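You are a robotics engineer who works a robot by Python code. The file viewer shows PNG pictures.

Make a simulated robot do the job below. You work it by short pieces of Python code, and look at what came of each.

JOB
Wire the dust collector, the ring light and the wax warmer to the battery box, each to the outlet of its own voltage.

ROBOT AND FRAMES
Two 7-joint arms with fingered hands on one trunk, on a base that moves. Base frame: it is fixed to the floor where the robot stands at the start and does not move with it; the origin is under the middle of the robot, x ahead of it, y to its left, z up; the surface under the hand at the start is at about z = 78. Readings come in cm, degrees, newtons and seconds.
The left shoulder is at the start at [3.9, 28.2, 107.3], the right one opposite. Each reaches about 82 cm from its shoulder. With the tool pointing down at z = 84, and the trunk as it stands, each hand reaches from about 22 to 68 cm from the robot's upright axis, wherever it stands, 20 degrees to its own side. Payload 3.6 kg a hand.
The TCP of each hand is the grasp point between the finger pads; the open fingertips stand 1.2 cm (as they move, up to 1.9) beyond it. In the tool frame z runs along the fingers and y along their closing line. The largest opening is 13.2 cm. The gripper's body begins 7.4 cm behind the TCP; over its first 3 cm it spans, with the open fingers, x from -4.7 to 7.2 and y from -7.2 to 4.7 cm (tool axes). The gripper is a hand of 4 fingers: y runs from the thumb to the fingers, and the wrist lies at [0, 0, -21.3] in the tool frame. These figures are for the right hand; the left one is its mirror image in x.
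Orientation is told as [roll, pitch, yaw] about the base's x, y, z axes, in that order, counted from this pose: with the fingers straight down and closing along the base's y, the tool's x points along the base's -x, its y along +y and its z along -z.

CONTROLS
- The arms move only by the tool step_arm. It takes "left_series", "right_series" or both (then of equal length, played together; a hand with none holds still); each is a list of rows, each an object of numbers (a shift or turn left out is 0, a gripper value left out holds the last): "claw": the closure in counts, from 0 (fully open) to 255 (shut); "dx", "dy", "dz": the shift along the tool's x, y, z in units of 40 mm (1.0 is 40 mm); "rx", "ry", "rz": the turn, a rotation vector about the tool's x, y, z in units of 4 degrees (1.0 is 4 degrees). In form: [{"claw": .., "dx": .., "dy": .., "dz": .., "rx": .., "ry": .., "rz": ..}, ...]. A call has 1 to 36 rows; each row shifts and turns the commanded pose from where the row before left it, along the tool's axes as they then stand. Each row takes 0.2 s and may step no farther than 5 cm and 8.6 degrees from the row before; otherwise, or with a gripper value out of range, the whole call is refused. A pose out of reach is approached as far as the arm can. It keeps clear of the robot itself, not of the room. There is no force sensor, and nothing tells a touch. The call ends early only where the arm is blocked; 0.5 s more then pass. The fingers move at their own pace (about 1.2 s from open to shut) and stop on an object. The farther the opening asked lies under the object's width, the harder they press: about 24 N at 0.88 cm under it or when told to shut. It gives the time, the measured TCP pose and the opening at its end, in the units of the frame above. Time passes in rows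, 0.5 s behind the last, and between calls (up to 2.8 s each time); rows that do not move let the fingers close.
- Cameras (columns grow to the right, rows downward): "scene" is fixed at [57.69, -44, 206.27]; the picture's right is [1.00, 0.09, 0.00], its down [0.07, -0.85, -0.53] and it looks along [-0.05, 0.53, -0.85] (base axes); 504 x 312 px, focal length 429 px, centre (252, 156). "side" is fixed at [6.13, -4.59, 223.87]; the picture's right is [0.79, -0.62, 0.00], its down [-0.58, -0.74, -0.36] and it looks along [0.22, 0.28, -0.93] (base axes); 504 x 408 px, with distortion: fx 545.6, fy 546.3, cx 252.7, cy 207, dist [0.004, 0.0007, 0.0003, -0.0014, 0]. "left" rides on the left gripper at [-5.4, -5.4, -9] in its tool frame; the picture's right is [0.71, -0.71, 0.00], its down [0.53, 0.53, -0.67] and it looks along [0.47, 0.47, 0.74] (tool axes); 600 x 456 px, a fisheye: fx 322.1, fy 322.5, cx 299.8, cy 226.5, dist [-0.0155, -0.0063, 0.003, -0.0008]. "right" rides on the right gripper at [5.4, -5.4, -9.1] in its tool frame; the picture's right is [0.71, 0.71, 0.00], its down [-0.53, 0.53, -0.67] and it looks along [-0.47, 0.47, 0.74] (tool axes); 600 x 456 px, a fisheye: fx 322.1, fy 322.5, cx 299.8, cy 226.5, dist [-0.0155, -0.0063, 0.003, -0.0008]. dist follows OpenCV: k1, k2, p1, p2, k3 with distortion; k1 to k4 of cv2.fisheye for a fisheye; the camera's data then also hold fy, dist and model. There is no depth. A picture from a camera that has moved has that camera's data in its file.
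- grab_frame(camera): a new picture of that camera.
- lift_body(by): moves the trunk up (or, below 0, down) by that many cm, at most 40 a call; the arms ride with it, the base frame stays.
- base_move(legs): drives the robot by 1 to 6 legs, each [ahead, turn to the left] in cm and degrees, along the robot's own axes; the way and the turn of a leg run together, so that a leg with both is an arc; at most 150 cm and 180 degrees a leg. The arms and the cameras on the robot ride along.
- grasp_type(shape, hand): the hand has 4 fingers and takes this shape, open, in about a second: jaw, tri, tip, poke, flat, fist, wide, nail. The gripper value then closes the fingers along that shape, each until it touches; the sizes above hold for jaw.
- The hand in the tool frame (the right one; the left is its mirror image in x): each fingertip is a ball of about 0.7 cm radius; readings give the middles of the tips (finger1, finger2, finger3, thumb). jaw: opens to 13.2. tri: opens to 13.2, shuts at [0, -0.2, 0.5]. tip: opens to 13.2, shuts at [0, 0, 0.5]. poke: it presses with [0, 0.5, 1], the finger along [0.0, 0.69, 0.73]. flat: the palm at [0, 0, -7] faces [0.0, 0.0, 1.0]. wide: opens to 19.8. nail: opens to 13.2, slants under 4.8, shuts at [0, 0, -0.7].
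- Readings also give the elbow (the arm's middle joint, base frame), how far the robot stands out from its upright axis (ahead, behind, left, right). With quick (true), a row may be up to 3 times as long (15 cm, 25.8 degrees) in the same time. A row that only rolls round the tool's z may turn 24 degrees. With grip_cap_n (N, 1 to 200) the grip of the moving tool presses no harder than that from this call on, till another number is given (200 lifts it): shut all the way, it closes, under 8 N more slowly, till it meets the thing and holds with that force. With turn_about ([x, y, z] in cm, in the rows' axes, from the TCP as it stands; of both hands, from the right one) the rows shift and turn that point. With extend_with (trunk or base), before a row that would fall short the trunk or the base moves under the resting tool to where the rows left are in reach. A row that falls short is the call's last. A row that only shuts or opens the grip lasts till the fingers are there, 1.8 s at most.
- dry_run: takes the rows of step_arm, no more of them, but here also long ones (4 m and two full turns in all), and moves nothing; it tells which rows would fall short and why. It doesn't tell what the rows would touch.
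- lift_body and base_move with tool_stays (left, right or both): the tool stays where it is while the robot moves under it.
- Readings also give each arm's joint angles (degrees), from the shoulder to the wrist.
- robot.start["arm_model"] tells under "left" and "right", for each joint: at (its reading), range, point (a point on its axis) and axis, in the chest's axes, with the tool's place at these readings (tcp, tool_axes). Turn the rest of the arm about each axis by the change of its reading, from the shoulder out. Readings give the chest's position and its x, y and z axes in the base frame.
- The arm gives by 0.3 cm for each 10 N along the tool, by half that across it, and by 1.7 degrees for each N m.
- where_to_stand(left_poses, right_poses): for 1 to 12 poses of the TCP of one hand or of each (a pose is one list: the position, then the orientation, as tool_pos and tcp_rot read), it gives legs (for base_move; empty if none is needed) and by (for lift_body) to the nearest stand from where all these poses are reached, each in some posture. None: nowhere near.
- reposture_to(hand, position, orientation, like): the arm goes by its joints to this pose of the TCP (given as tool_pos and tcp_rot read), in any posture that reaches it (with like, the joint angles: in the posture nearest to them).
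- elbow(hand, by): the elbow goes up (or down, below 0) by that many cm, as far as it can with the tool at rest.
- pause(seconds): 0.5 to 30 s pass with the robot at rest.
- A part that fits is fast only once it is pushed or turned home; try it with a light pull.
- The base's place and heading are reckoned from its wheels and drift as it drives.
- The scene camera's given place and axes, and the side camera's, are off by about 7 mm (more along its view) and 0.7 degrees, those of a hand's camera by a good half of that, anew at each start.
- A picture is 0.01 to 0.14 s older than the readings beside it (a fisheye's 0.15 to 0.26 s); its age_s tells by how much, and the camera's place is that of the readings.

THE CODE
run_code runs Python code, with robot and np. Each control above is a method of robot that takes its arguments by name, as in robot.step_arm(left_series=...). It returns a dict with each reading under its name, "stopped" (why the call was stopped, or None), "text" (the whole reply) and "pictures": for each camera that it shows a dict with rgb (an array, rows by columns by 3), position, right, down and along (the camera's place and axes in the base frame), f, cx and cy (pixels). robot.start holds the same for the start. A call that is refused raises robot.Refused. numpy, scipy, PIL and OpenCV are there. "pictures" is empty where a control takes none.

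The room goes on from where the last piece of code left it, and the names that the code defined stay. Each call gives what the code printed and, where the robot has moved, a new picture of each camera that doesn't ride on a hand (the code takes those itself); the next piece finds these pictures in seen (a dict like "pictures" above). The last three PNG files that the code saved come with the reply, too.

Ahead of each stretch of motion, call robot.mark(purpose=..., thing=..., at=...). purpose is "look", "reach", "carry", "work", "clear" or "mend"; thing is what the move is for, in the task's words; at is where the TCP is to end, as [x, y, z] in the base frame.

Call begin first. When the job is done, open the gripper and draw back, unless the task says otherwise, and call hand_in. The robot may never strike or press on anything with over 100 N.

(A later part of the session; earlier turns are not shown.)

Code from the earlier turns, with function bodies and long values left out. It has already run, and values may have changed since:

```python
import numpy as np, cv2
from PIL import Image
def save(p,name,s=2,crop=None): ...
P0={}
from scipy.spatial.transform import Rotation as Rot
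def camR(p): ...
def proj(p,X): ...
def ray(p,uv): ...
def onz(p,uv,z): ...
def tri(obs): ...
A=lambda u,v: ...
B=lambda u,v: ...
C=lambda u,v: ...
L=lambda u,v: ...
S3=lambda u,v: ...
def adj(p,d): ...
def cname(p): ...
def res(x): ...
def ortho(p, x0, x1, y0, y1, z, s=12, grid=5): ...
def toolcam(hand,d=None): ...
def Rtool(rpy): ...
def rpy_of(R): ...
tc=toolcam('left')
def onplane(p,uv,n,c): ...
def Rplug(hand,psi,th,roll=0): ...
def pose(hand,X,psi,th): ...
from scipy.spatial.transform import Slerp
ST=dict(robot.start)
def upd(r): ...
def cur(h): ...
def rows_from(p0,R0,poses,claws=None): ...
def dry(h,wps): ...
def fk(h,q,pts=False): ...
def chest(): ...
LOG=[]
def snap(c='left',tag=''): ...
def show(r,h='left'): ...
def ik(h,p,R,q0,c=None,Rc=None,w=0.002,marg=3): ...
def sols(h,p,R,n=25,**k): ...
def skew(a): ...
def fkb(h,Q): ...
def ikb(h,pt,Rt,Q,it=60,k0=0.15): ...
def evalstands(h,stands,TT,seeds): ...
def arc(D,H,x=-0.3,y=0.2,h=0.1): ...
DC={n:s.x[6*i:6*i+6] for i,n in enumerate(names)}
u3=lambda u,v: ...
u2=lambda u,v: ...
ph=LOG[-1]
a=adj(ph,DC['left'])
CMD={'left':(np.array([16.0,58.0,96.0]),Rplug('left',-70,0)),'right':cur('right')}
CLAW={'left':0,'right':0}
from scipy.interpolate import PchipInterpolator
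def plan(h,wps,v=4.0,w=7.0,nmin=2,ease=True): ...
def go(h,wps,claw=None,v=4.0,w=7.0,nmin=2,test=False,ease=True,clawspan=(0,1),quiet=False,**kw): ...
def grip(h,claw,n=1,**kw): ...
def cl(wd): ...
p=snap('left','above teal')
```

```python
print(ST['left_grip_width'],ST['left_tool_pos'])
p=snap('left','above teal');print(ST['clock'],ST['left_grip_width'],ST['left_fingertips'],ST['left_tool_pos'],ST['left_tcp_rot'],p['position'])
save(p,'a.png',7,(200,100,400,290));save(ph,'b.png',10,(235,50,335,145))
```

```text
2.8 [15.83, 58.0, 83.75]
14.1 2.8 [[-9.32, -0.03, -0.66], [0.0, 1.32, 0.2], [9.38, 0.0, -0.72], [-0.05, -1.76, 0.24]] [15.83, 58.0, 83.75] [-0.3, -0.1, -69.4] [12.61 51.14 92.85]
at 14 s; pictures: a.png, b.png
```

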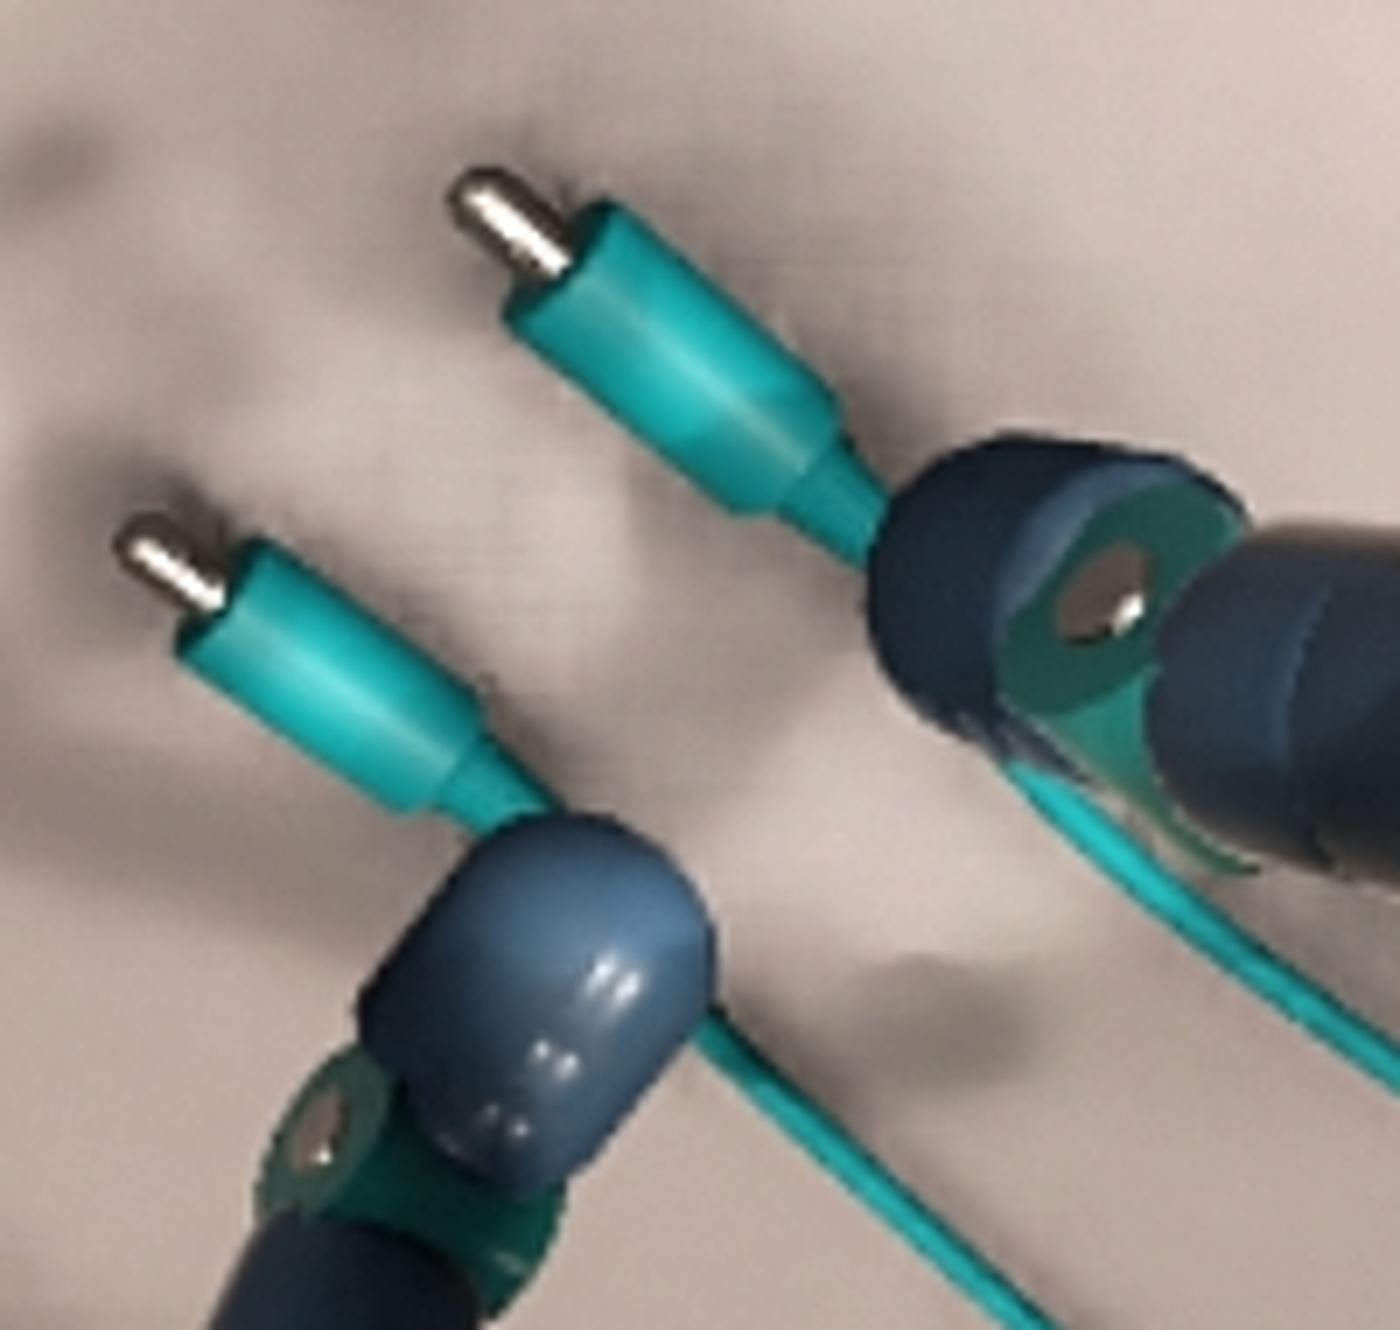

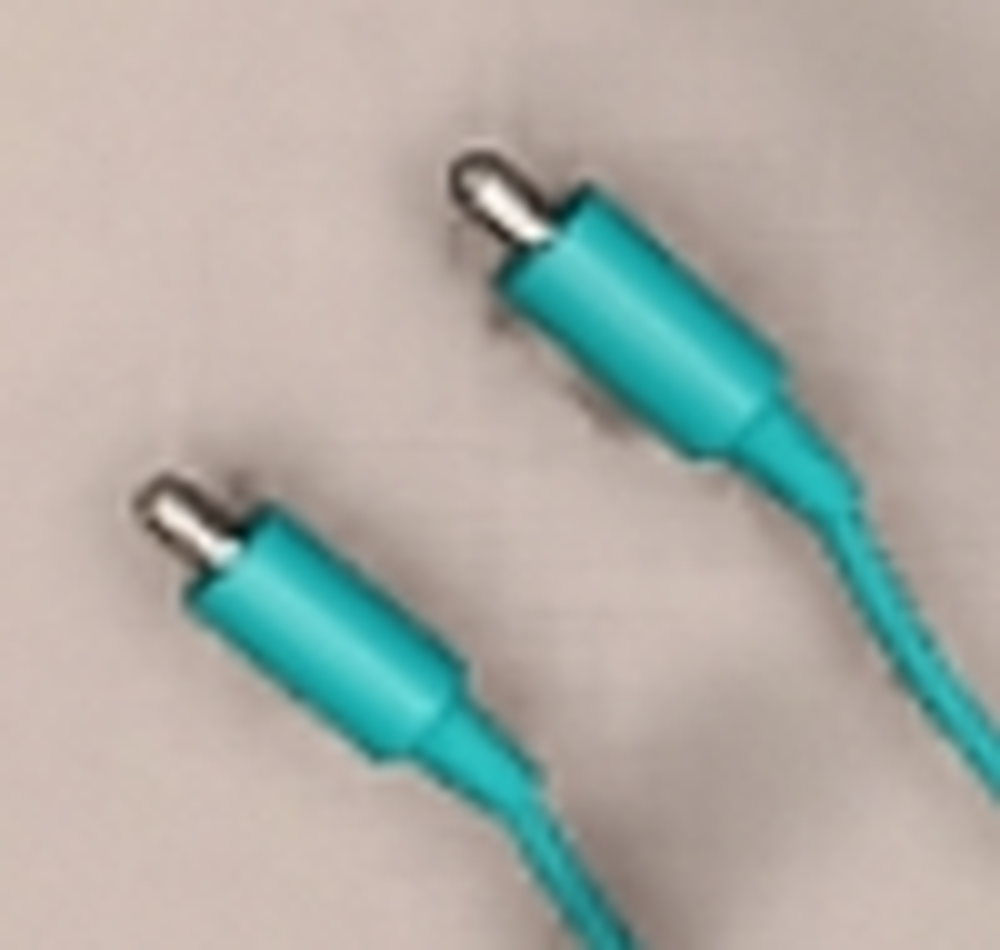

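```python
Aa=lambda u,v:np.array([200+u/7-.5,100+v/7-.5]);Bb=lambda u,v:np.array([235+u/10-.5,50+v/10-.5])
for D in [np.zeros(6),DC['left']]:
    a1=adj(p,D);a0=adj(ph,D)
    for nm,x,y in [('ballA',(490,205),(483,183)),('frontA',(557,258),(542,232)),('ballB',(150,547),(165,505)),('frontB',(218,595),(228,550))]:
        print(nm,tri([(a1,Aa(*x)),(a0,Bb(*y))]))
    t=adj(tc,D)
    for nm,uv in [('th dist',(716,368)),('th mid',(850,380)),('f2 dist',(490,523)),('f2 mid',(430,650))]: print(nm,onplane(t,u2(*uv),[1,0,0],-0.62))
    for nm,uv in [('th dome',(688,368)),('f2 dome',(565,470))]: print(nm,onplane(t,u2(*uv),[1,0,0],0))
q=adj(tc,DC['left']);q['rgb']=p['rgb']
def planeview(q,o,e1,e2,r1,r2,s_=80,grid=True):
    a=np.arange(r1[0],r1[1],1/s_);b=np.arange(r2[0],r2[1],1/s_);AA,BB=np.meshgrid(a,b)
    X=np.array(o)+AA.reshape(-1,1)*np.array(e1)+BB.reshape(-1,1)*np.array(e2)
    uv=proj(q,X).reshape(*AA.shape,2).astype(np.float32);im=cv2.remap(q['rgb'],uv[...,0],uv[...,1],cv2.INTER_CUBIC)
    if grid:
        ov=im.copy()
        for x in range(int(np.ceil(r1[0])),int(np.ceil(r1[1]))):
            c=int(round((x-r1[0])*s_));ov[:,c]=(255,255,0);cv2.putText(im,str(x),(c+2,12),0,.45,(255,255,0),1)
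        for y in range(int(np.ceil(r2[0])),int(np.ceil(r2[1]))):
            c=int(round((y-r2[0])*s_));ov[c]=(255,255,0);cv2.putText(im,str(y),(2,c+12),0,.45,(255,255,0),1)
        im=cv2.addWeighted(im,.7,ov,.3,0)
    return im
Image.fromarray(planeview(q,[-.3,0,0],[0,1,0],[0,0,1],(-7,7),(-9,3))).save('a.png')
im=cv2.resize(p['rgb'],None,fx=2,fy=2,interpolation=cv2.INTER_CUBIC)
for X in p['tips']:
    uv=(proj(q,X)[0]+.5)*2;d=np.linalg.norm(X-q['position'])
    cv2.circle(im,tuple(int(a) for a in uv),int(2*322*0.7/d),(255,255,0),1)
Image.fromarray(im).save('b.png')
```

```text
ballA (array([16.55, 56.29, 78.78]), [[-0.8, -0.2], [0.4, 0.1]])
frontA (array([16.32, 56.88, 78.71]), [[-0.5, -0.1], [0.3, 0.0]])
ballB (array([20.24, 57.7 , 78.65]), [[-0.8, -0.3], [0.5, 0.2]])
frontB (array([19.94, 58.28, 78.73]), [[-0.6, -0.2], [0.4, 0.1]])
th dist [-0.62 -2.96 -1.56]
th mid [-0.62 -4.6  -3.43]
f2 dist [-0.62  2.23 -1.2 ]
f2 mid [-0.62  3.61 -3.39]
th dome [ 0.   -2.13 -0.06]
f2 dome [ 0.    0.91 -0.3 ]
ballA (array([16.39, 55.92, 79.34]), [[-0.6, -0.1], [0.3, 0.1]])
frontA (array([16.16, 56.51, 79.27]), [[-0.3, -0.0], [0.2, 0.0]])
ballB (array([20.07, 57.33, 79.22]), [[-0.6, -0.2], [0.4, 0.1]])
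frontB (array([19.77, 57.91, 79.31]), [[-0.4, -0.1], [0.3, 0.1]])
th dist [-0.62 -3.08 -1.64]
th mid [-0.62 -4.83 -3.63]
f2 dist [-0.62  2.44 -1.26]
f2 mid [-0.62  3.92 -3.59]
th dome [ 0.   -2.22 -0.12]
f2 dome [ 0.    0.99 -0.37]
at 14 s; pictures: a.png, b.png
```

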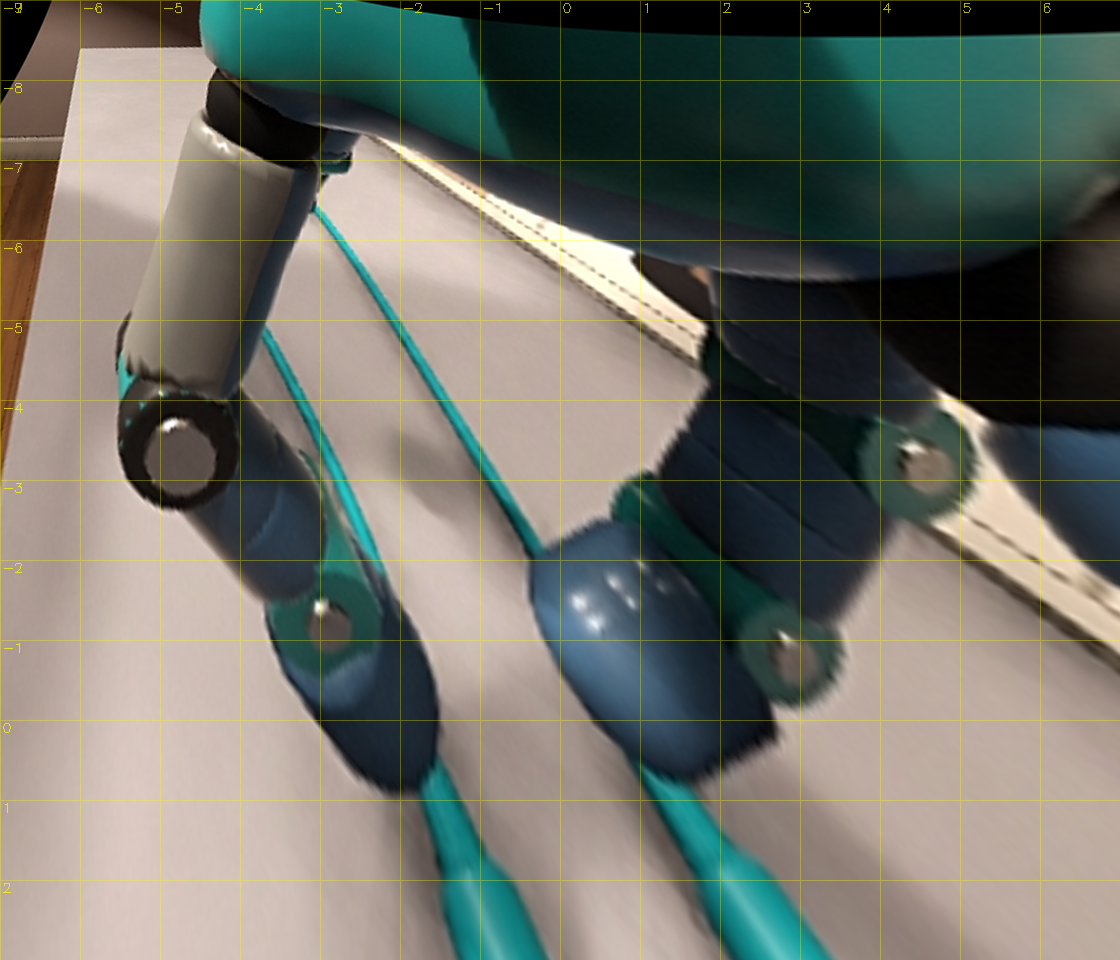

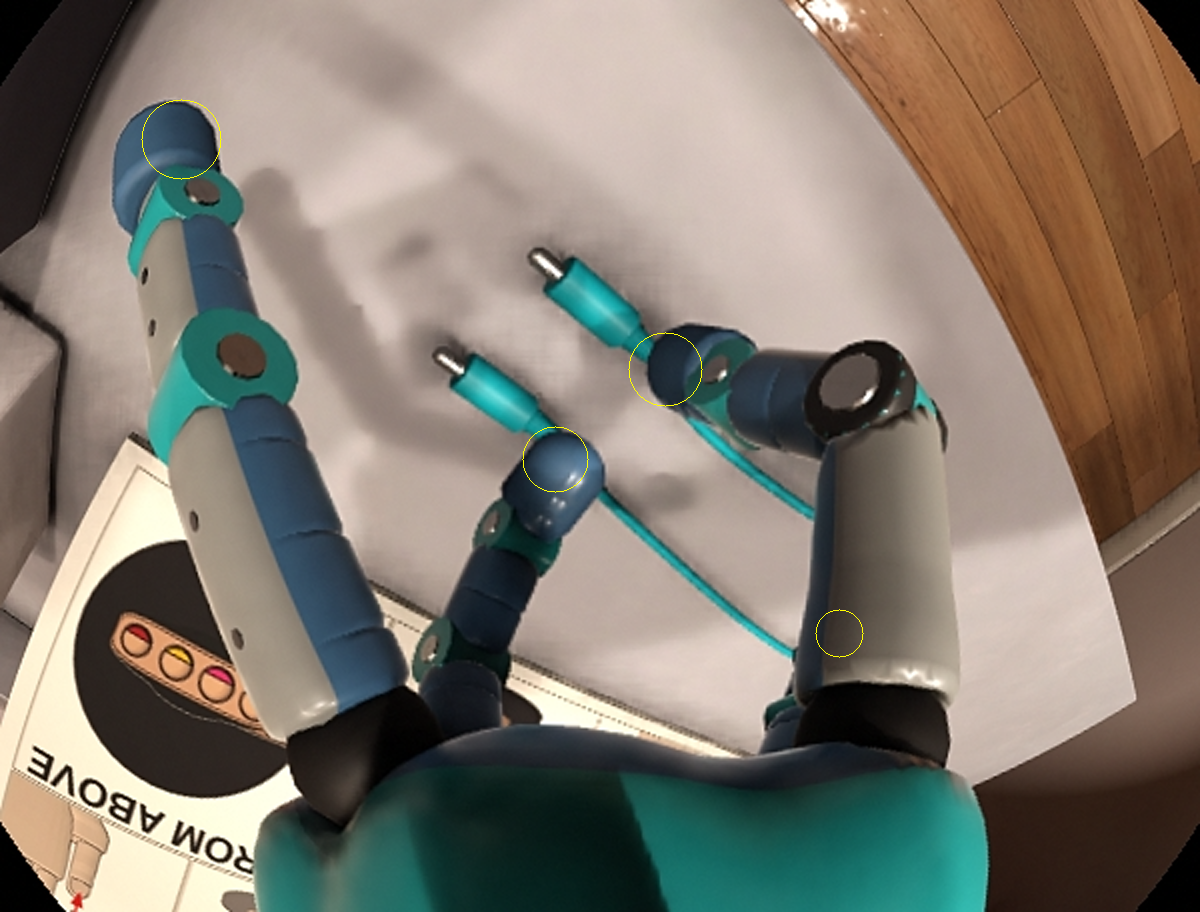

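```python
go('left',[([15.9,57.97,79.75],Rplug('left',-69.5,0))],claw=cl(3.5),v=1.3,nmin=4,clawspan=(0,.3))
p=snap('left','at teal');save(p,'left.png',6,(190,110,420,320));print(ST['left_fingertips'])
```

```text
stopped: None | t 15.4 left [15.79, 57.98, 79.79] [-0.2, -0.1, -69.4] w 3.44 q [20.9, 55.9, -35.9, 77.7, 61.4, -73.0, 12.5] elbow [-10.74, 51.71, 110.98] chest [-3.31, -1.99, 127.32]
["left joints allow a turn about the tool's z of: [190.0, -240.0]"]
  lag [-0.11  0.01  0.04] [-0.16  0.15  0.1 ]
[[-9.24, 0.0, -0.65], [0.0, 2.39, 0.54], [9.58, 0.03, -0.92], [0.07, -2.49, 0.42]]
at 15 s; pictures: scene, side, left.png
```

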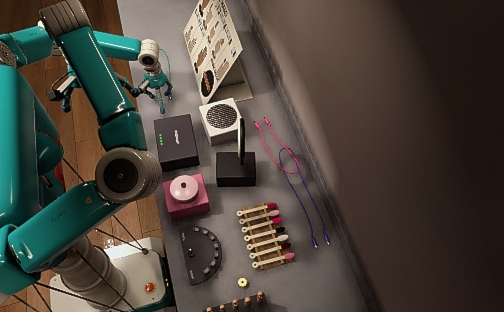

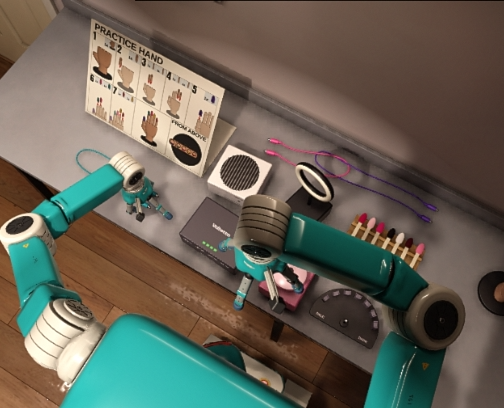

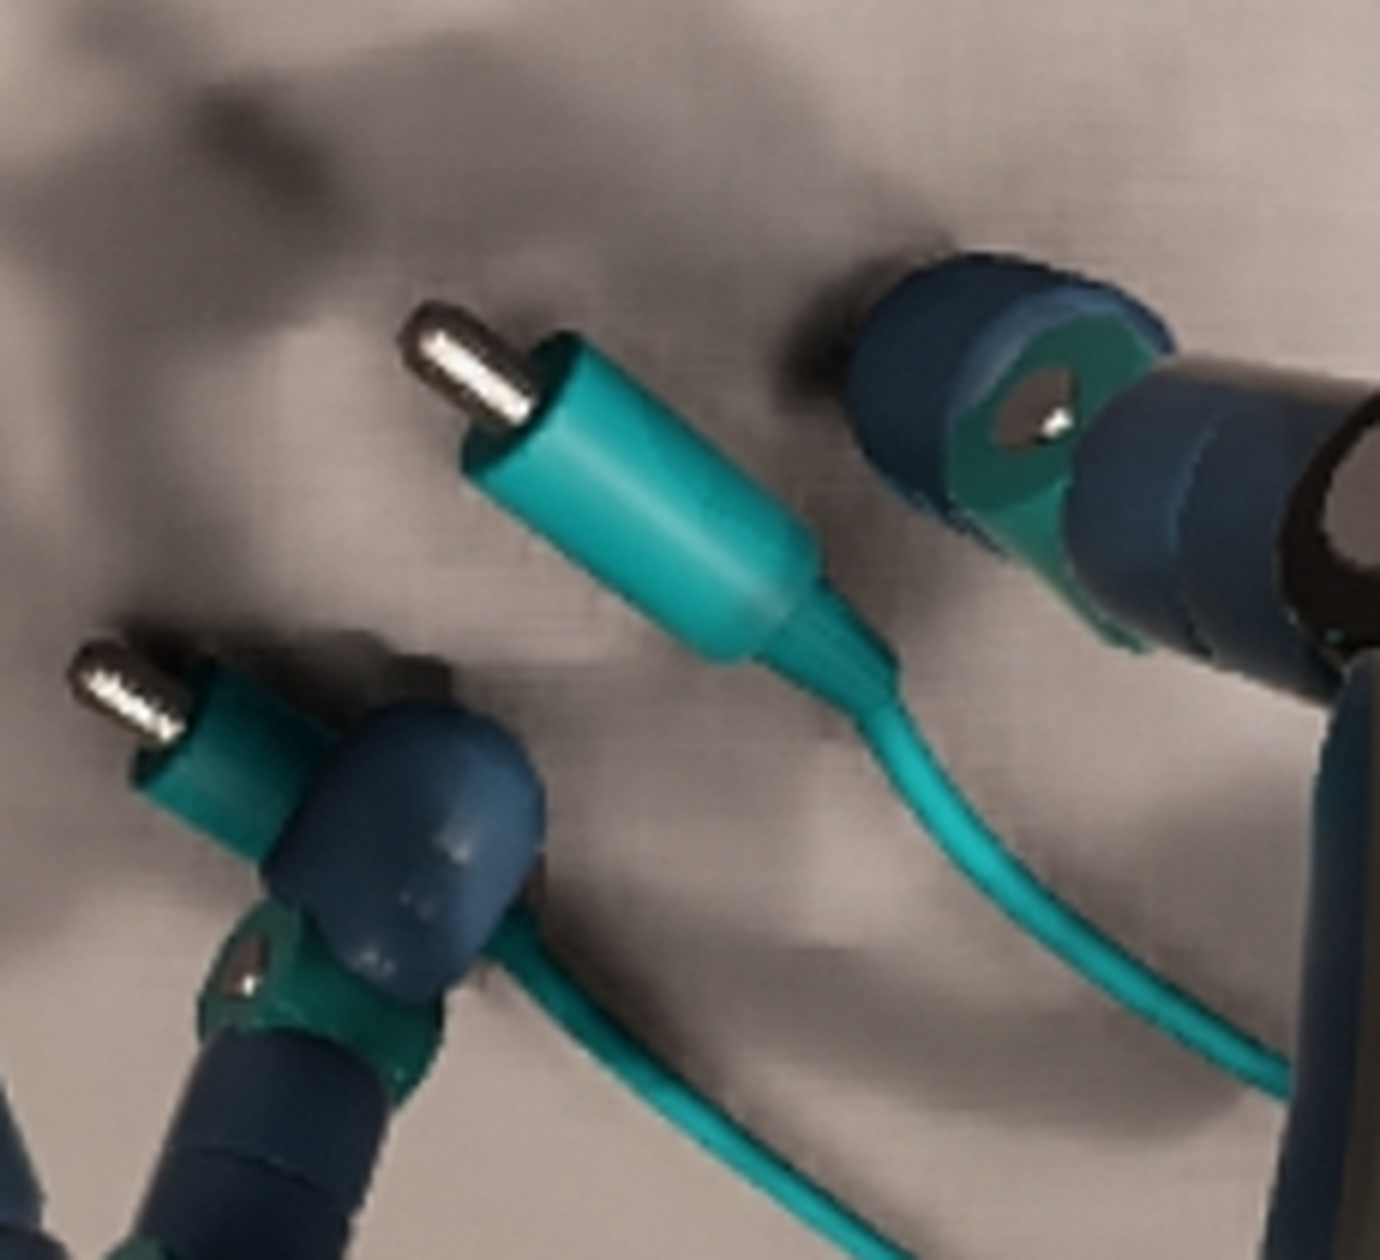

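```python
p2=p;p1=LOG[-2]
Cc=lambda u,v:np.array([190+u/6-.5,110+v/6-.5])
for k in [0,.5,1]:
    D=DC['left']*k;a2=adj(p2,D);a1=adj(p1,D);a0=adj(ph,D)
    for nm,z,x,y in [('ballA',(441,342),(490,205),(483,183)),('frontA',(521,401),(557,258),(542,232))]:
        X,e=tri([(a2,Cc(*z)),(a1,Aa(*x)),(a0,Bb(*y))]);print(k,nm,X,p2['tR'].T@(X-p2['tp']),e)
    t=adj(tc,D)
    print('  hubs',onplane(t,Cc(1035,410),[1,0,0],-0.62),onplane(t,Cc(247,965),[1,0,0],-0.62))
def overlay(p,D,pts,rad=None,s_=4,crop=(0,0,600,456),tool=True,col=(255,255,0)):
    q=adj(tc,D) if tool else adj(p,D)
    im=p['rgb'][crop[1]:crop[3],crop[0]:crop[2]];im=cv2.resize(im,None,fx=s_,fy=s_,interpolation=cv2.INTER_CUBIC)
    for i,X in enumerate(pts):
        uv=(proj(q,X)[0]+.5-np.array(crop[:2]))*s_;d=np.linalg.norm(X-q['position'])
        cv2.circle(im,tuple(int(round(a)) for a in uv),int(s_*322*rad/d) if rad else 2,col,1)
    return im
ims=[overlay(p2,DC['left']*k,p2['tips'],.7,3,(30,30,430,330)) for k in(0,1)]
Image.fromarray(np.vstack(ims)).save('a.png')
```

```text
0 ballA [16.73 56.45 77.97] [-1.76  0.35  1.82] [[2.0, 2.2], [-1.2, -2.6], [-0.2, 0.5]]
0 frontA [16.47 57.06 77.98] [-1.1   0.32  1.81] [[1.4, 1.8], [-0.8, -2.3], [-0.2, 0.5]]
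  hubs [-0.62 -3.15 -1.46] [-0.62  3.12 -1.13]
0.5 ballA [16.65 56.27 78.25] [-1.9   0.21  1.55] [[2.1, 2.2], [-1.1, -2.6], [-0.3, 0.5]]
0.5 frontA [16.4  56.88 78.25] [-1.24  0.19  1.54] [[1.5, 1.8], [-0.7, -2.2], [-0.3, 0.5]]
  hubs [-0.62 -3.21 -1.5 ] [-0.62  3.26 -1.16]
1 ballA [16.57 56.09 78.53] [-2.05  0.07  1.27] [[2.3, 2.2], [-1.1, -2.6], [-0.4, 0.5]]
1 frontA [16.32 56.7  78.53] [-1.39  0.05  1.26] [[1.6, 1.8], [-0.7, -2.2], [-0.4, 0.5]]
  hubs [-0.62 -3.28 -1.54] [-0.62  3.4  -1.19]
at 15 s; pictures: a.png
```

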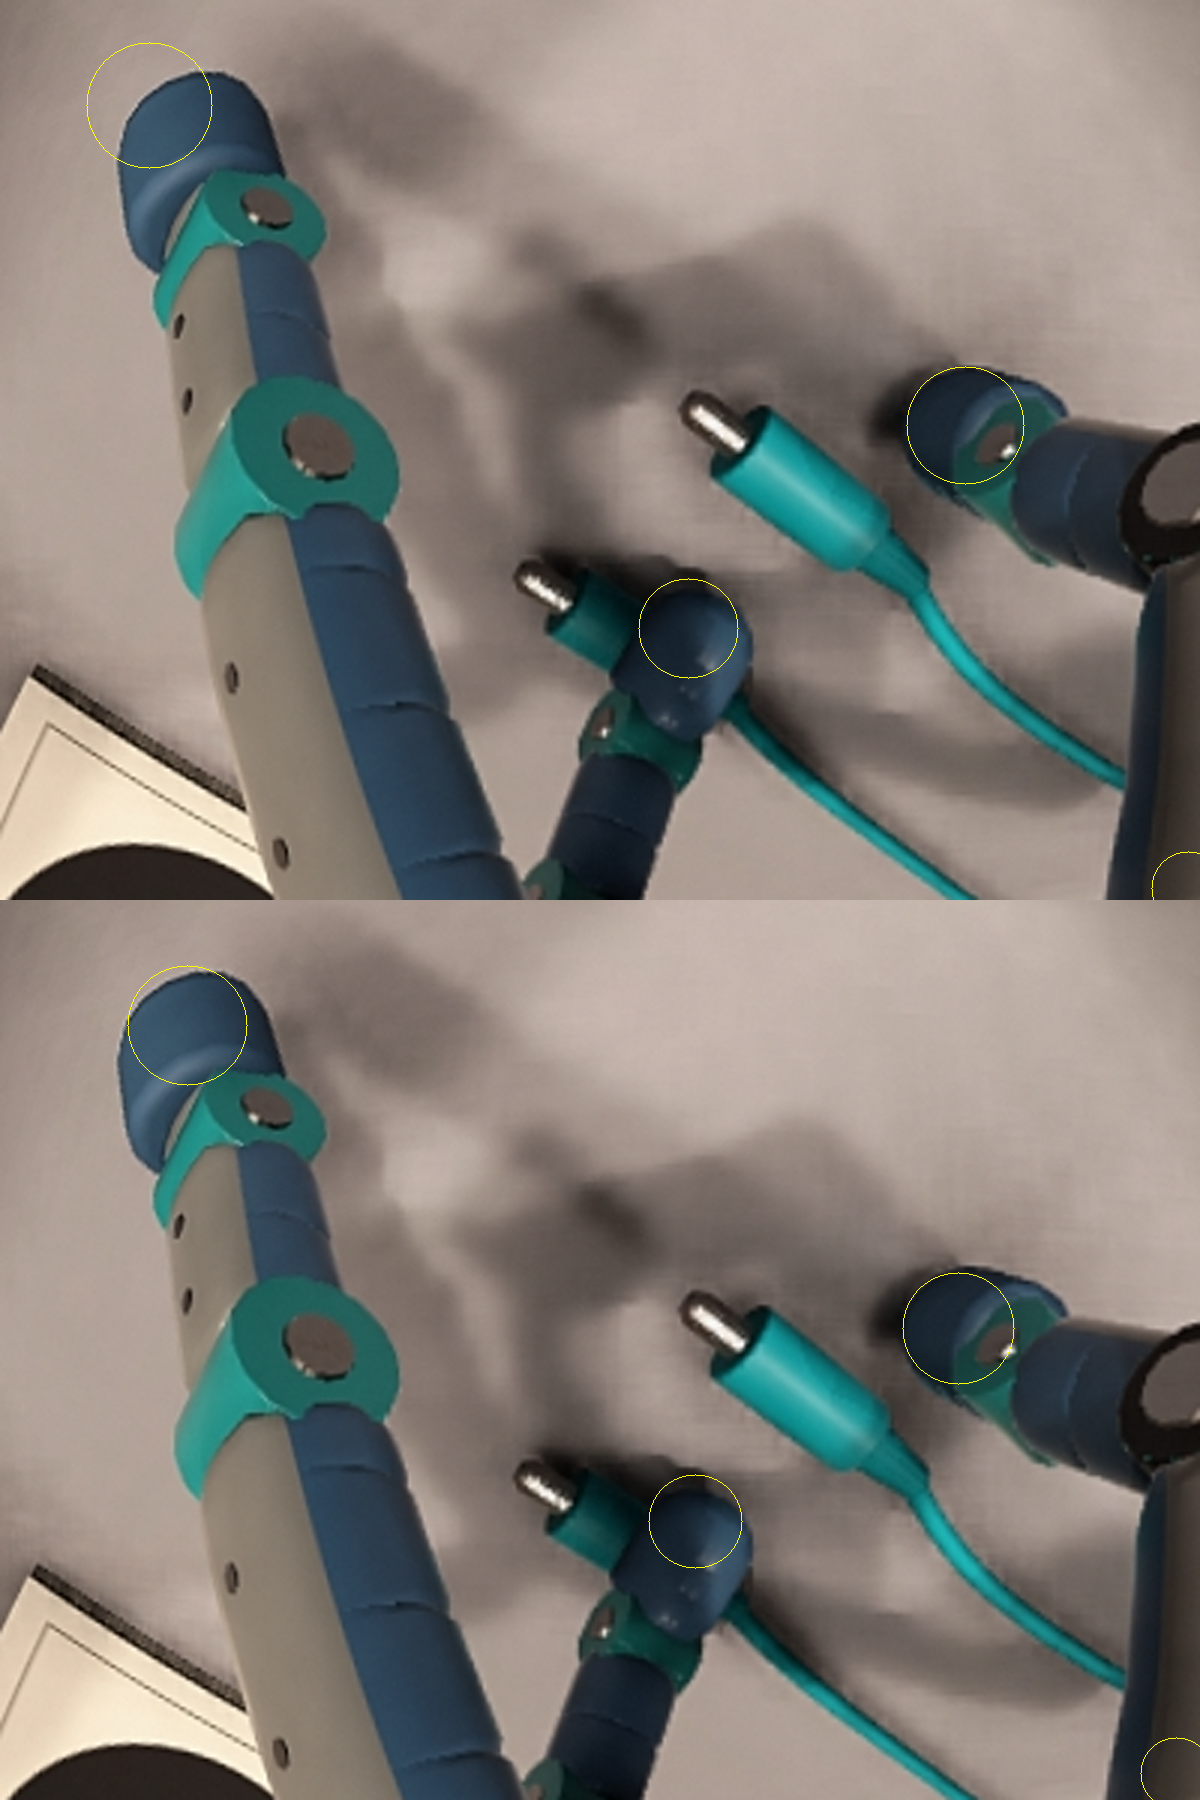

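```python
D=DC['left'];a2=adj(p2,D);a0=adj(ph,D)
for nm,z,y in [('ballA',(441,342),(483,183)),('frontA',(521,401),(542,232))]:
    X,e=tri([(a2,Cc(*z)),(a0,Bb(*y))]);print(nm,X,p2['tR'].T@(X-p2['tp']),e)
_go=go
def go(h,wps,claw=None,v=4.0,w=7.0,nmin=2,test=False,ease=True,clawspan=(0,1),settle=2,**kw):
    poses,rows=plan(h,wps,v,w,nmin,ease)
    if claw is not None:
        n=len(rows)
        for i,r in enumerate(rows):
            f=np.clip(((i+1)/n-clawspan[0])/max(clawspan[1]-clawspan[0],1e-6),0,1);r['claw']=float(CLAW[h]+(claw-CLAW[h])*f)
    rows+= [{'dx':0.0}]*min(settle,max(0,36-len(rows)))
    if test:
        print(len(rows),robot.dry_run(**{h+'_series':rows[:36]})['text']);return
    assert len(rows)<=36,len(rows)
    r=robot.step_arm(**{h+'_series':rows},**kw);upd(r)
    if claw is not None: CLAW[h]=claw
    CMD[h]=poses[-1];show(r,h)
    m=cur(h);print('  lag',m[0]-CMD[h][0],Rot.from_matrix(m[1]@CMD[h][1].T).as_rotvec(degrees=True),'tips',ST[h+'_fingertips'])
    return r
go('left',[([15.92,57.99,79.3],Rplug('left',-69.5,0))],v=.4,nmin=2,settle=1)
p=snap('left','at teal2');save(p,'left.png',6,(190,110,420,320))
```

```text
ballA [16.59 56.04 78.43] [-2.09  0.07  1.37] [[1.7, 0.3], [-0.8, -0.2]]
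frontA [16.33 56.66 78.44] [-1.42  0.04  1.35] [[1.2, 0.1], [-0.6, -0.1]]
stopped: None | t 16.6 left [15.93, 57.84, 79.33] [-0.2, -0.1, -69.4] w 3.44 q [21.0, 55.4, -36.1, 76.9, 61.1, -72.6, 12.2] elbow [-10.47, 51.52, 111.06] chest [-3.32, -2.0, 127.32]
["left joints allow a turn about the tool's z of: [190.0, -240.0]"]
  lag [ 0.01 -0.15  0.03] [-0.16  0.15  0.1 ] tips [[-9.24, 0.0, -0.65], [0.0, 2.39, 0.54], [9.58, 0.03, -0.92], [0.07, -2.49, 0.42]]
at 17 s; pictures: scene, side, left.png
```

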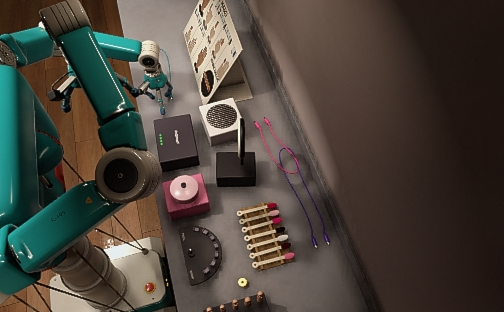

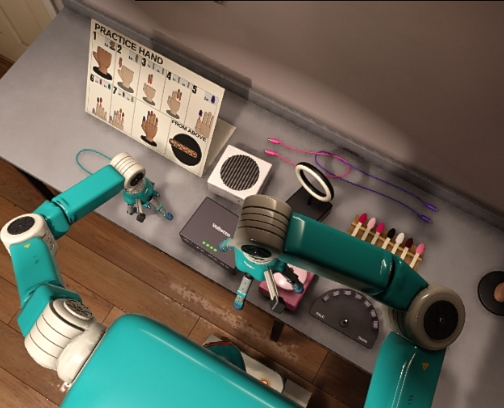

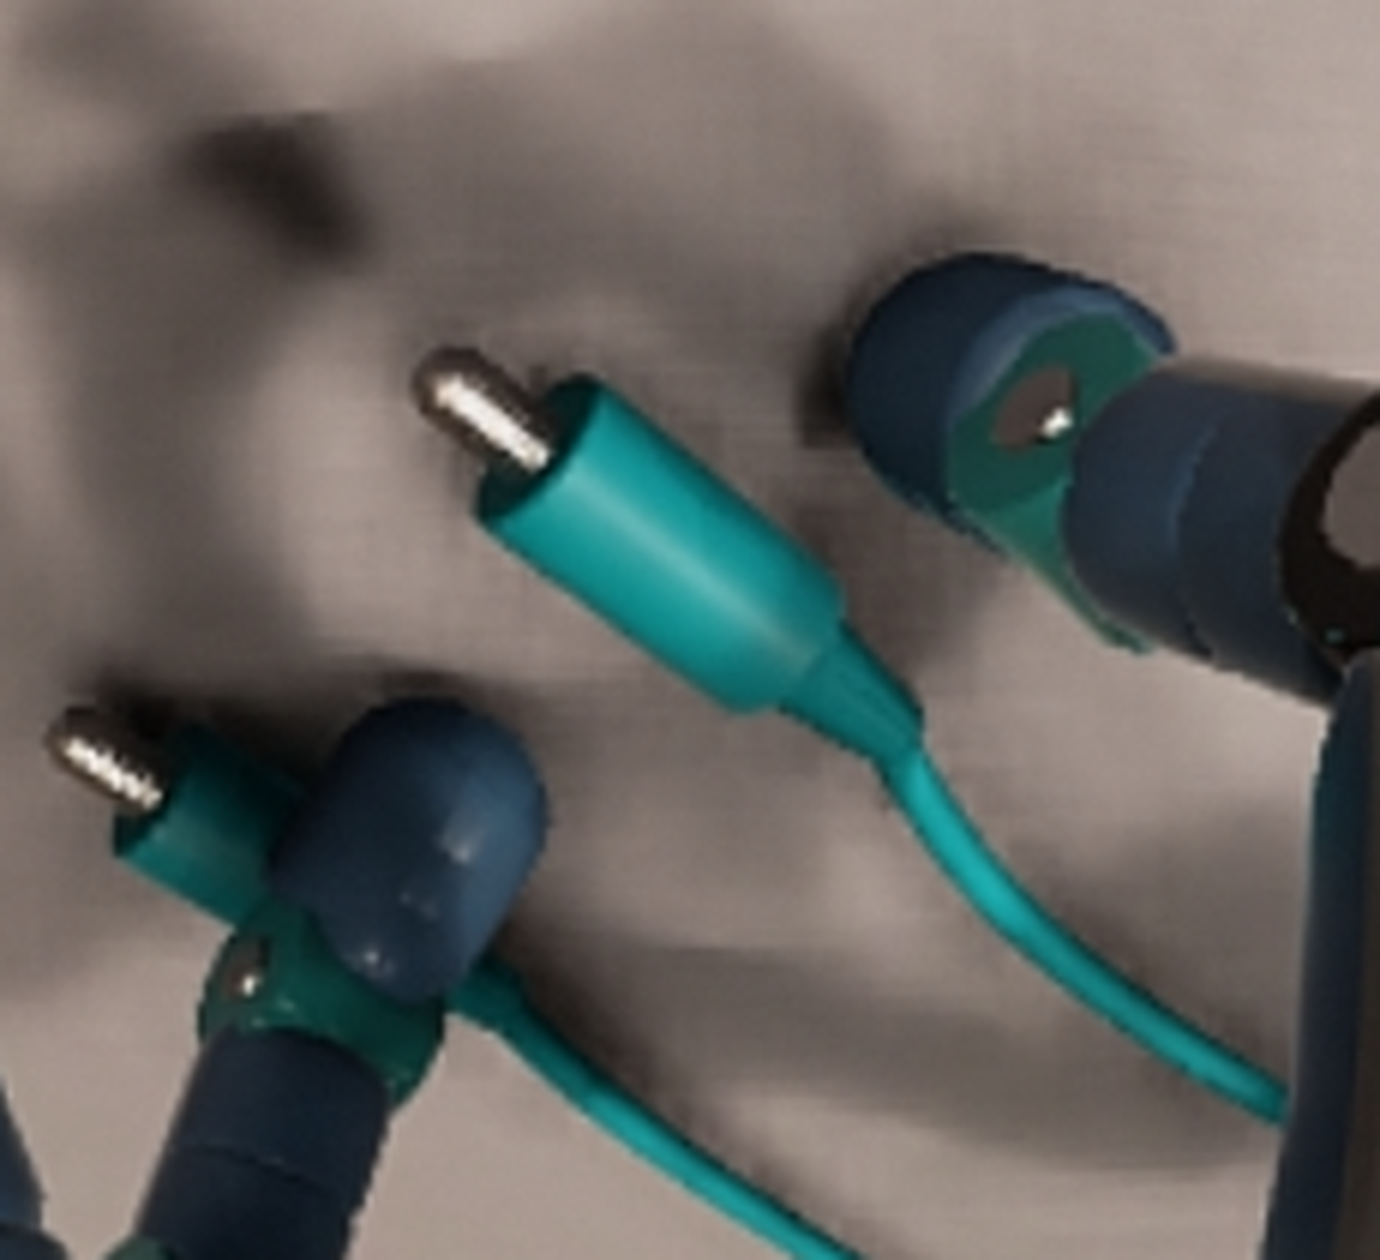

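```python
go('left',[([15.92,57.99,79.05],Rplug('left',-69.5,0))],v=.4,nmin=1,settle=1)
p=snap('left','at teal3');save(p,'a.png',5,(190,110,420,320))
grip('left',255,grip_cap_n=8)
p=snap('left','grip teal');save(p,'b.png',5,(190,110,420,320))
```

```text
stopped: None | t 17.3 left [15.97, 57.91, 79.39] [-0.2, 0.0, -69.4] w 3.51 q [21.0, 55.2, -36.2, 76.6, 61.0, -72.5, 12.2] elbow [-10.15, 51.36, 110.93] chest [-3.35, -2.03, 127.33]
["left joints allow a turn about the tool's z of: [190.0, -240.0]"]
  lag [ 0.05 -0.08  0.34] [-0.07  0.19  0.1 ] tips [[-9.24, 0.0, -0.65], [0.0, 2.39, 0.54], [9.58, 0.03, -0.92], [0.07, -2.49, 0.42]]
stopped: None | t 18.0 left [15.98, 57.87, 79.4] [-0.3, -0.1, -69.4] w 2.22 q [21.1, 55.2, -36.2, 76.6, 61.0, -72.6, 12.2] elbow [-10.15, 51.36, 110.93] chest [-3.34, -2.03, 127.32]
["left joints allow a turn about the tool's z of: [190.0, -240.0]"]
[[-9.24, 0.0, -0.65], [0.01, 1.79, 0.55], [9.58, 0.03, -0.92], [-0.02, -1.61, 0.56]]
at 18 s; pictures: scene, side, a.png, b.png
```

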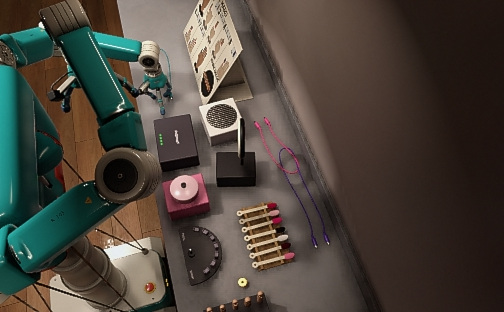

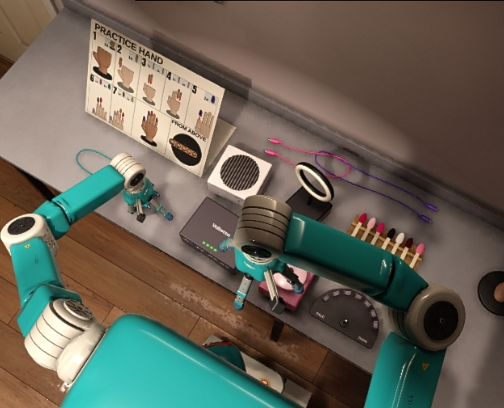

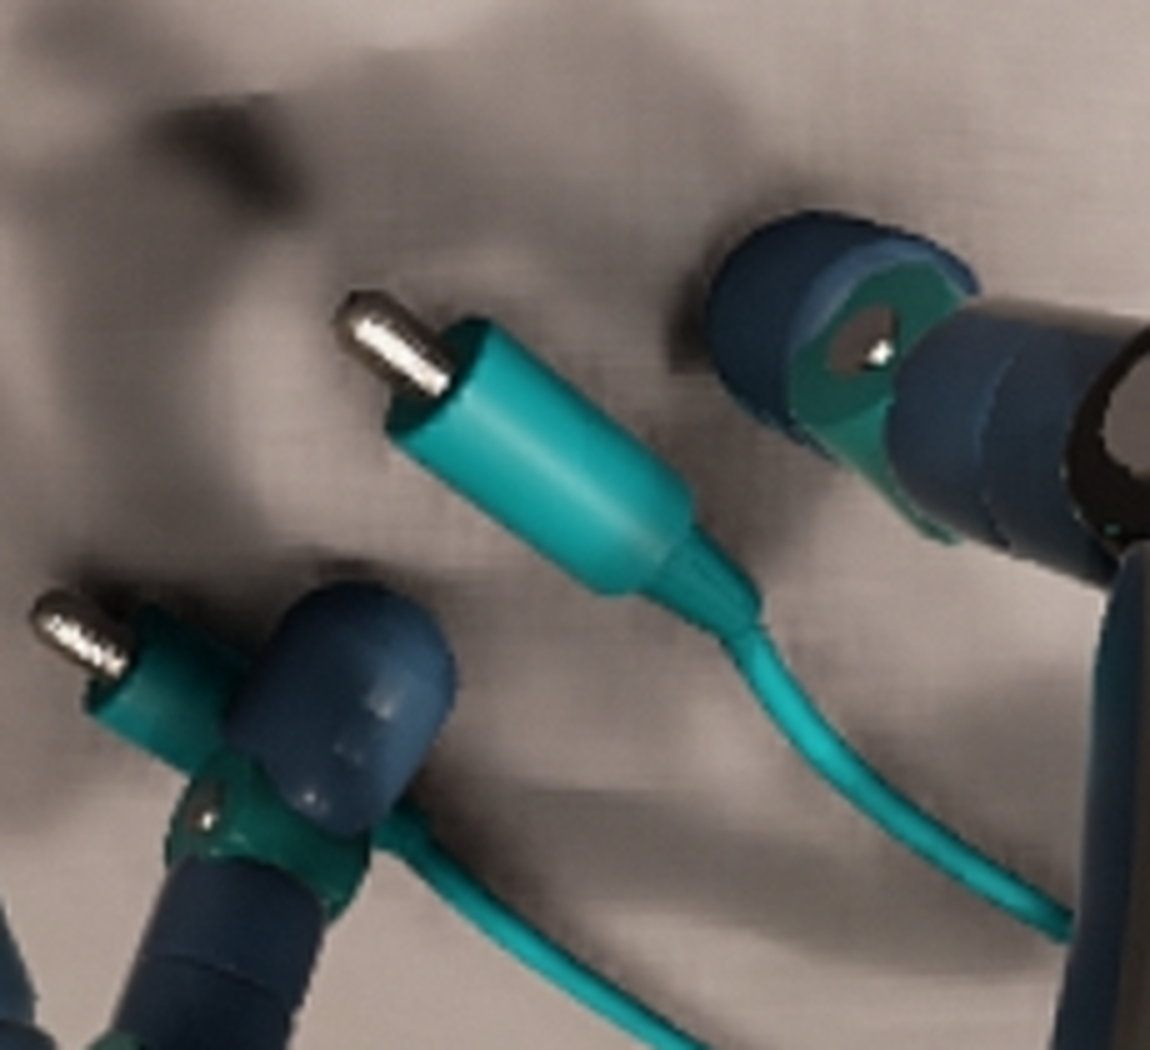

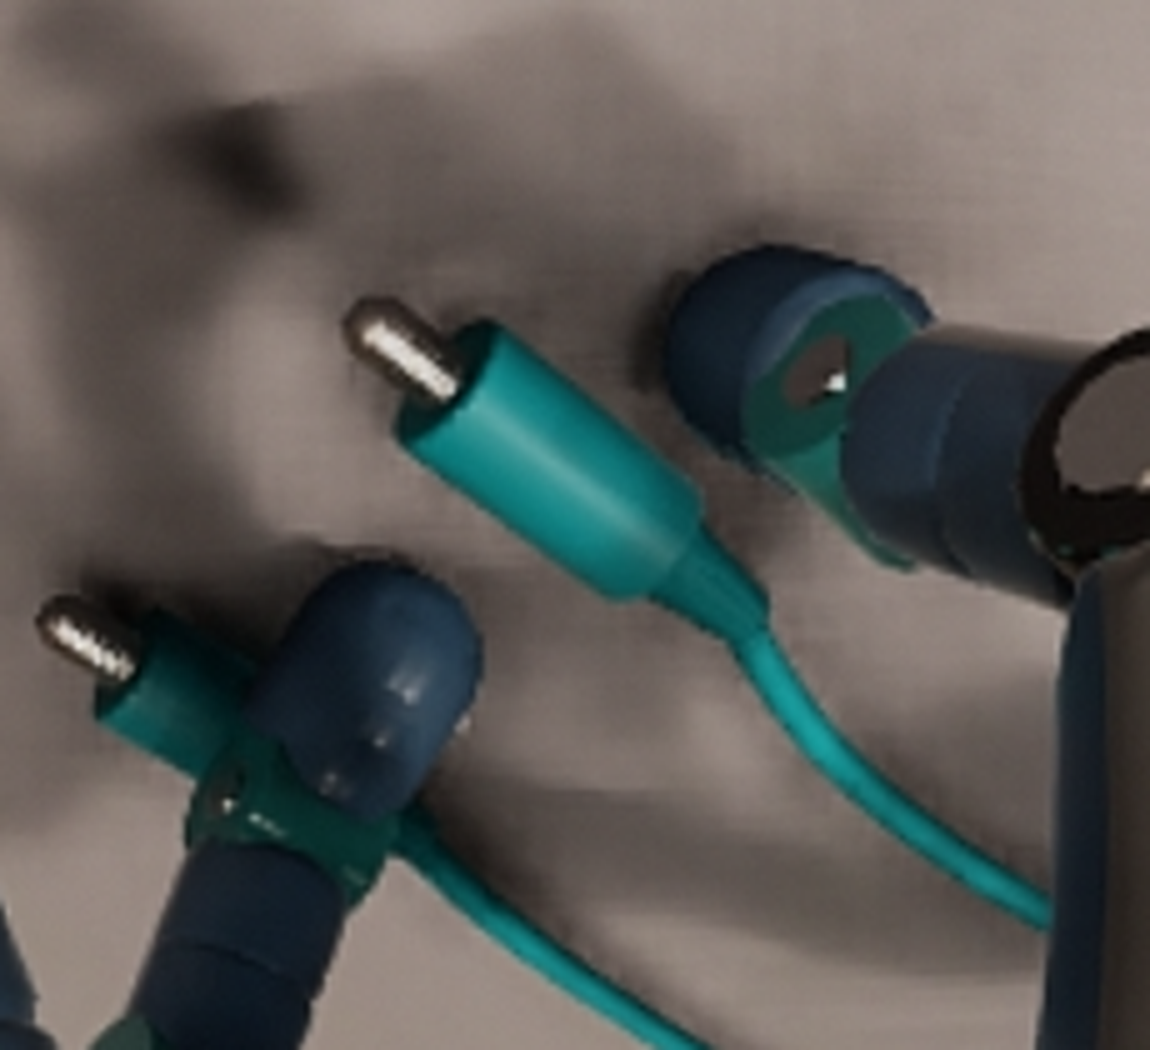

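```python
go('left',[([15.92,57.99,79.42],Rplug('left',-69.5,0))],v=.5,nmin=1,settle=3)
p=snap('left','grip teal');save(p,'b.png',5,(190,110,420,320))
```

```text
stopped: None | t 19.3 left [16.06, 58.04, 79.4] [-0.2, -0.1, -69.4] w 1.05 q [21.0, 55.5, -36.1, 77.1, 61.2, -72.8, 12.4] elbow [-10.24, 51.7, 111.01] chest [-3.31, -1.99, 127.32]
["left joints allow a turn about the tool's z of: [190.0, -240.0]"]
  lag [ 0.14  0.05 -0.02] [-0.16  0.15  0.1 ] tips [[-8.8, 0.04, -0.24], [0.01, 1.23, 0.54], [8.5, 0.1, -0.06], [-0.04, -0.8, 0.39]]
at 19 s; pictures: scene, side, b.png
```

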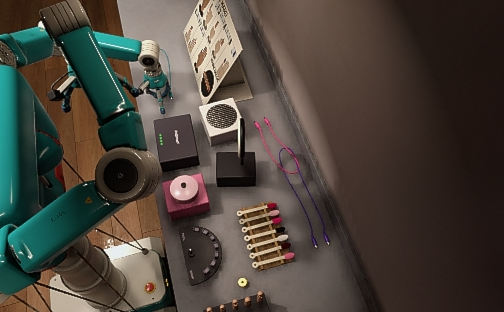

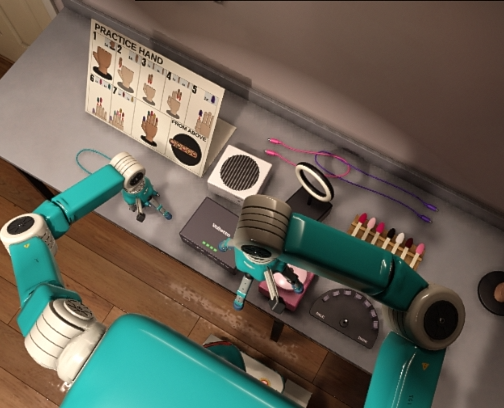

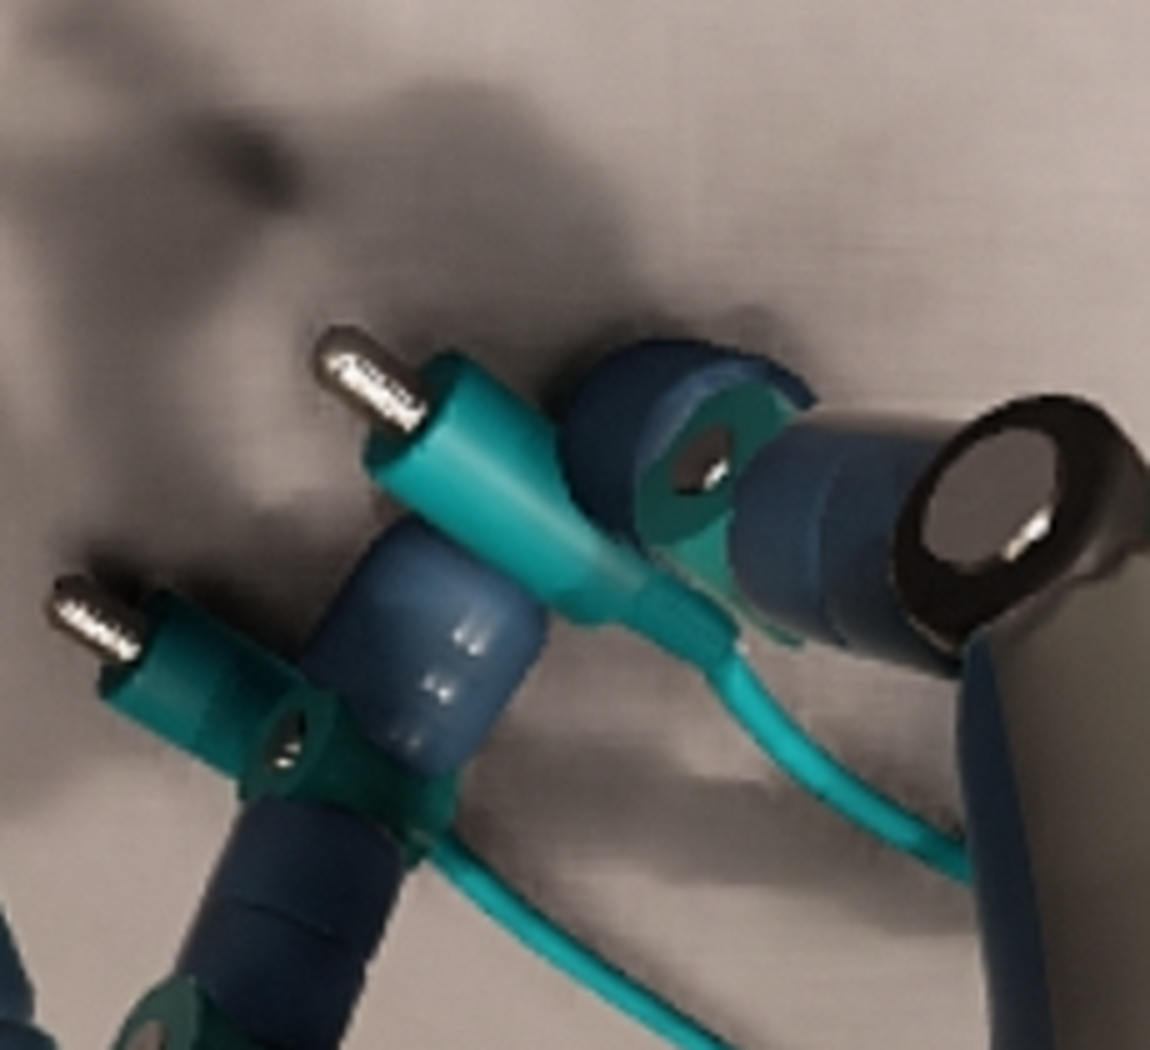

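```python
def vcam(h,X,R):
    t=adj(toolcam(h),DC[h]);q=dict(t);q['position']=np.array(X)+R@t['position'];q['right'],q['down'],q['along']=camR(t)@R.T;return q
waxl=[27.9,13.2,83];batl=[21,34,83];batl2=[23,28,83];batl0=[19,40,83]
for X,psi,th in [([14,48,79.4],19,0),([14,48,79.4],19,50),([12,42,86],10,50),([13,33,84],18,50),([15,28,84],18,50)]:
    q=vcam('left',X,Rplug('left',psi,th));print(X,psi,th,q['position'],proj(q,[waxl,batl0,batl,batl2]).round().tolist())
pr=[l for l in LOG if l['cam']=='right'][-1]
save(P0['right']['rgb'][::-1,::-1],'a.png',14,(200,320,300,390))
go('left',[([15.9,57.5,82],Rplug('left',-65,0)),([13.5,51,82],Rplug('left',19,0)),([13.5,51,79.5],Rplug('left',19,0)),([13.5,51,79.5],Rplug('left',19,50)),([13.5,51,84],Rplug('left',19,50)),([16,34,82],Rplug('left',18,50))],test=True)
```

```text
[14, 48, 79.4] 19 0 [21.25 44.5  89.01] [[722.0, -86.0], [537.0, 38.0], [651.0, -42.0], [694.0, -70.0]]
[14, 48, 79.4] 19 50 [12.36 41.44 89.96] [[685.0, -124.0], [436.0, -39.0], [561.0, -105.0], [626.0, -124.0]]
[12, 42, 86] 10 50 [ 9.35 35.78 96.56] [[564.0, -139.0], [317.0, 75.0], [396.0, -8.0], [465.0, -69.0]]
[13, 33, 84] 18 50 [11.25 26.47 94.56] [[541.0, -127.0], [190.0, 147.0], [260.0, 67.0], [352.0, -17.0]]
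[15, 28, 84] 18 50 [13.25 21.47 94.56] [[495.0, -103.0], [151.0, 204.0], [200.0, 140.0], [276.0, 58.0]]
36 every row is in reach
left fingertips at the last pose, as now bent (base frame): [[21.2, 35.7, 88.8], [16.0, 35.3, 81.7], [10.8, 32.3, 75.5], [16.6, 33.4, 81.8]]
at 19 s; pictures: scene, side, a.png
```

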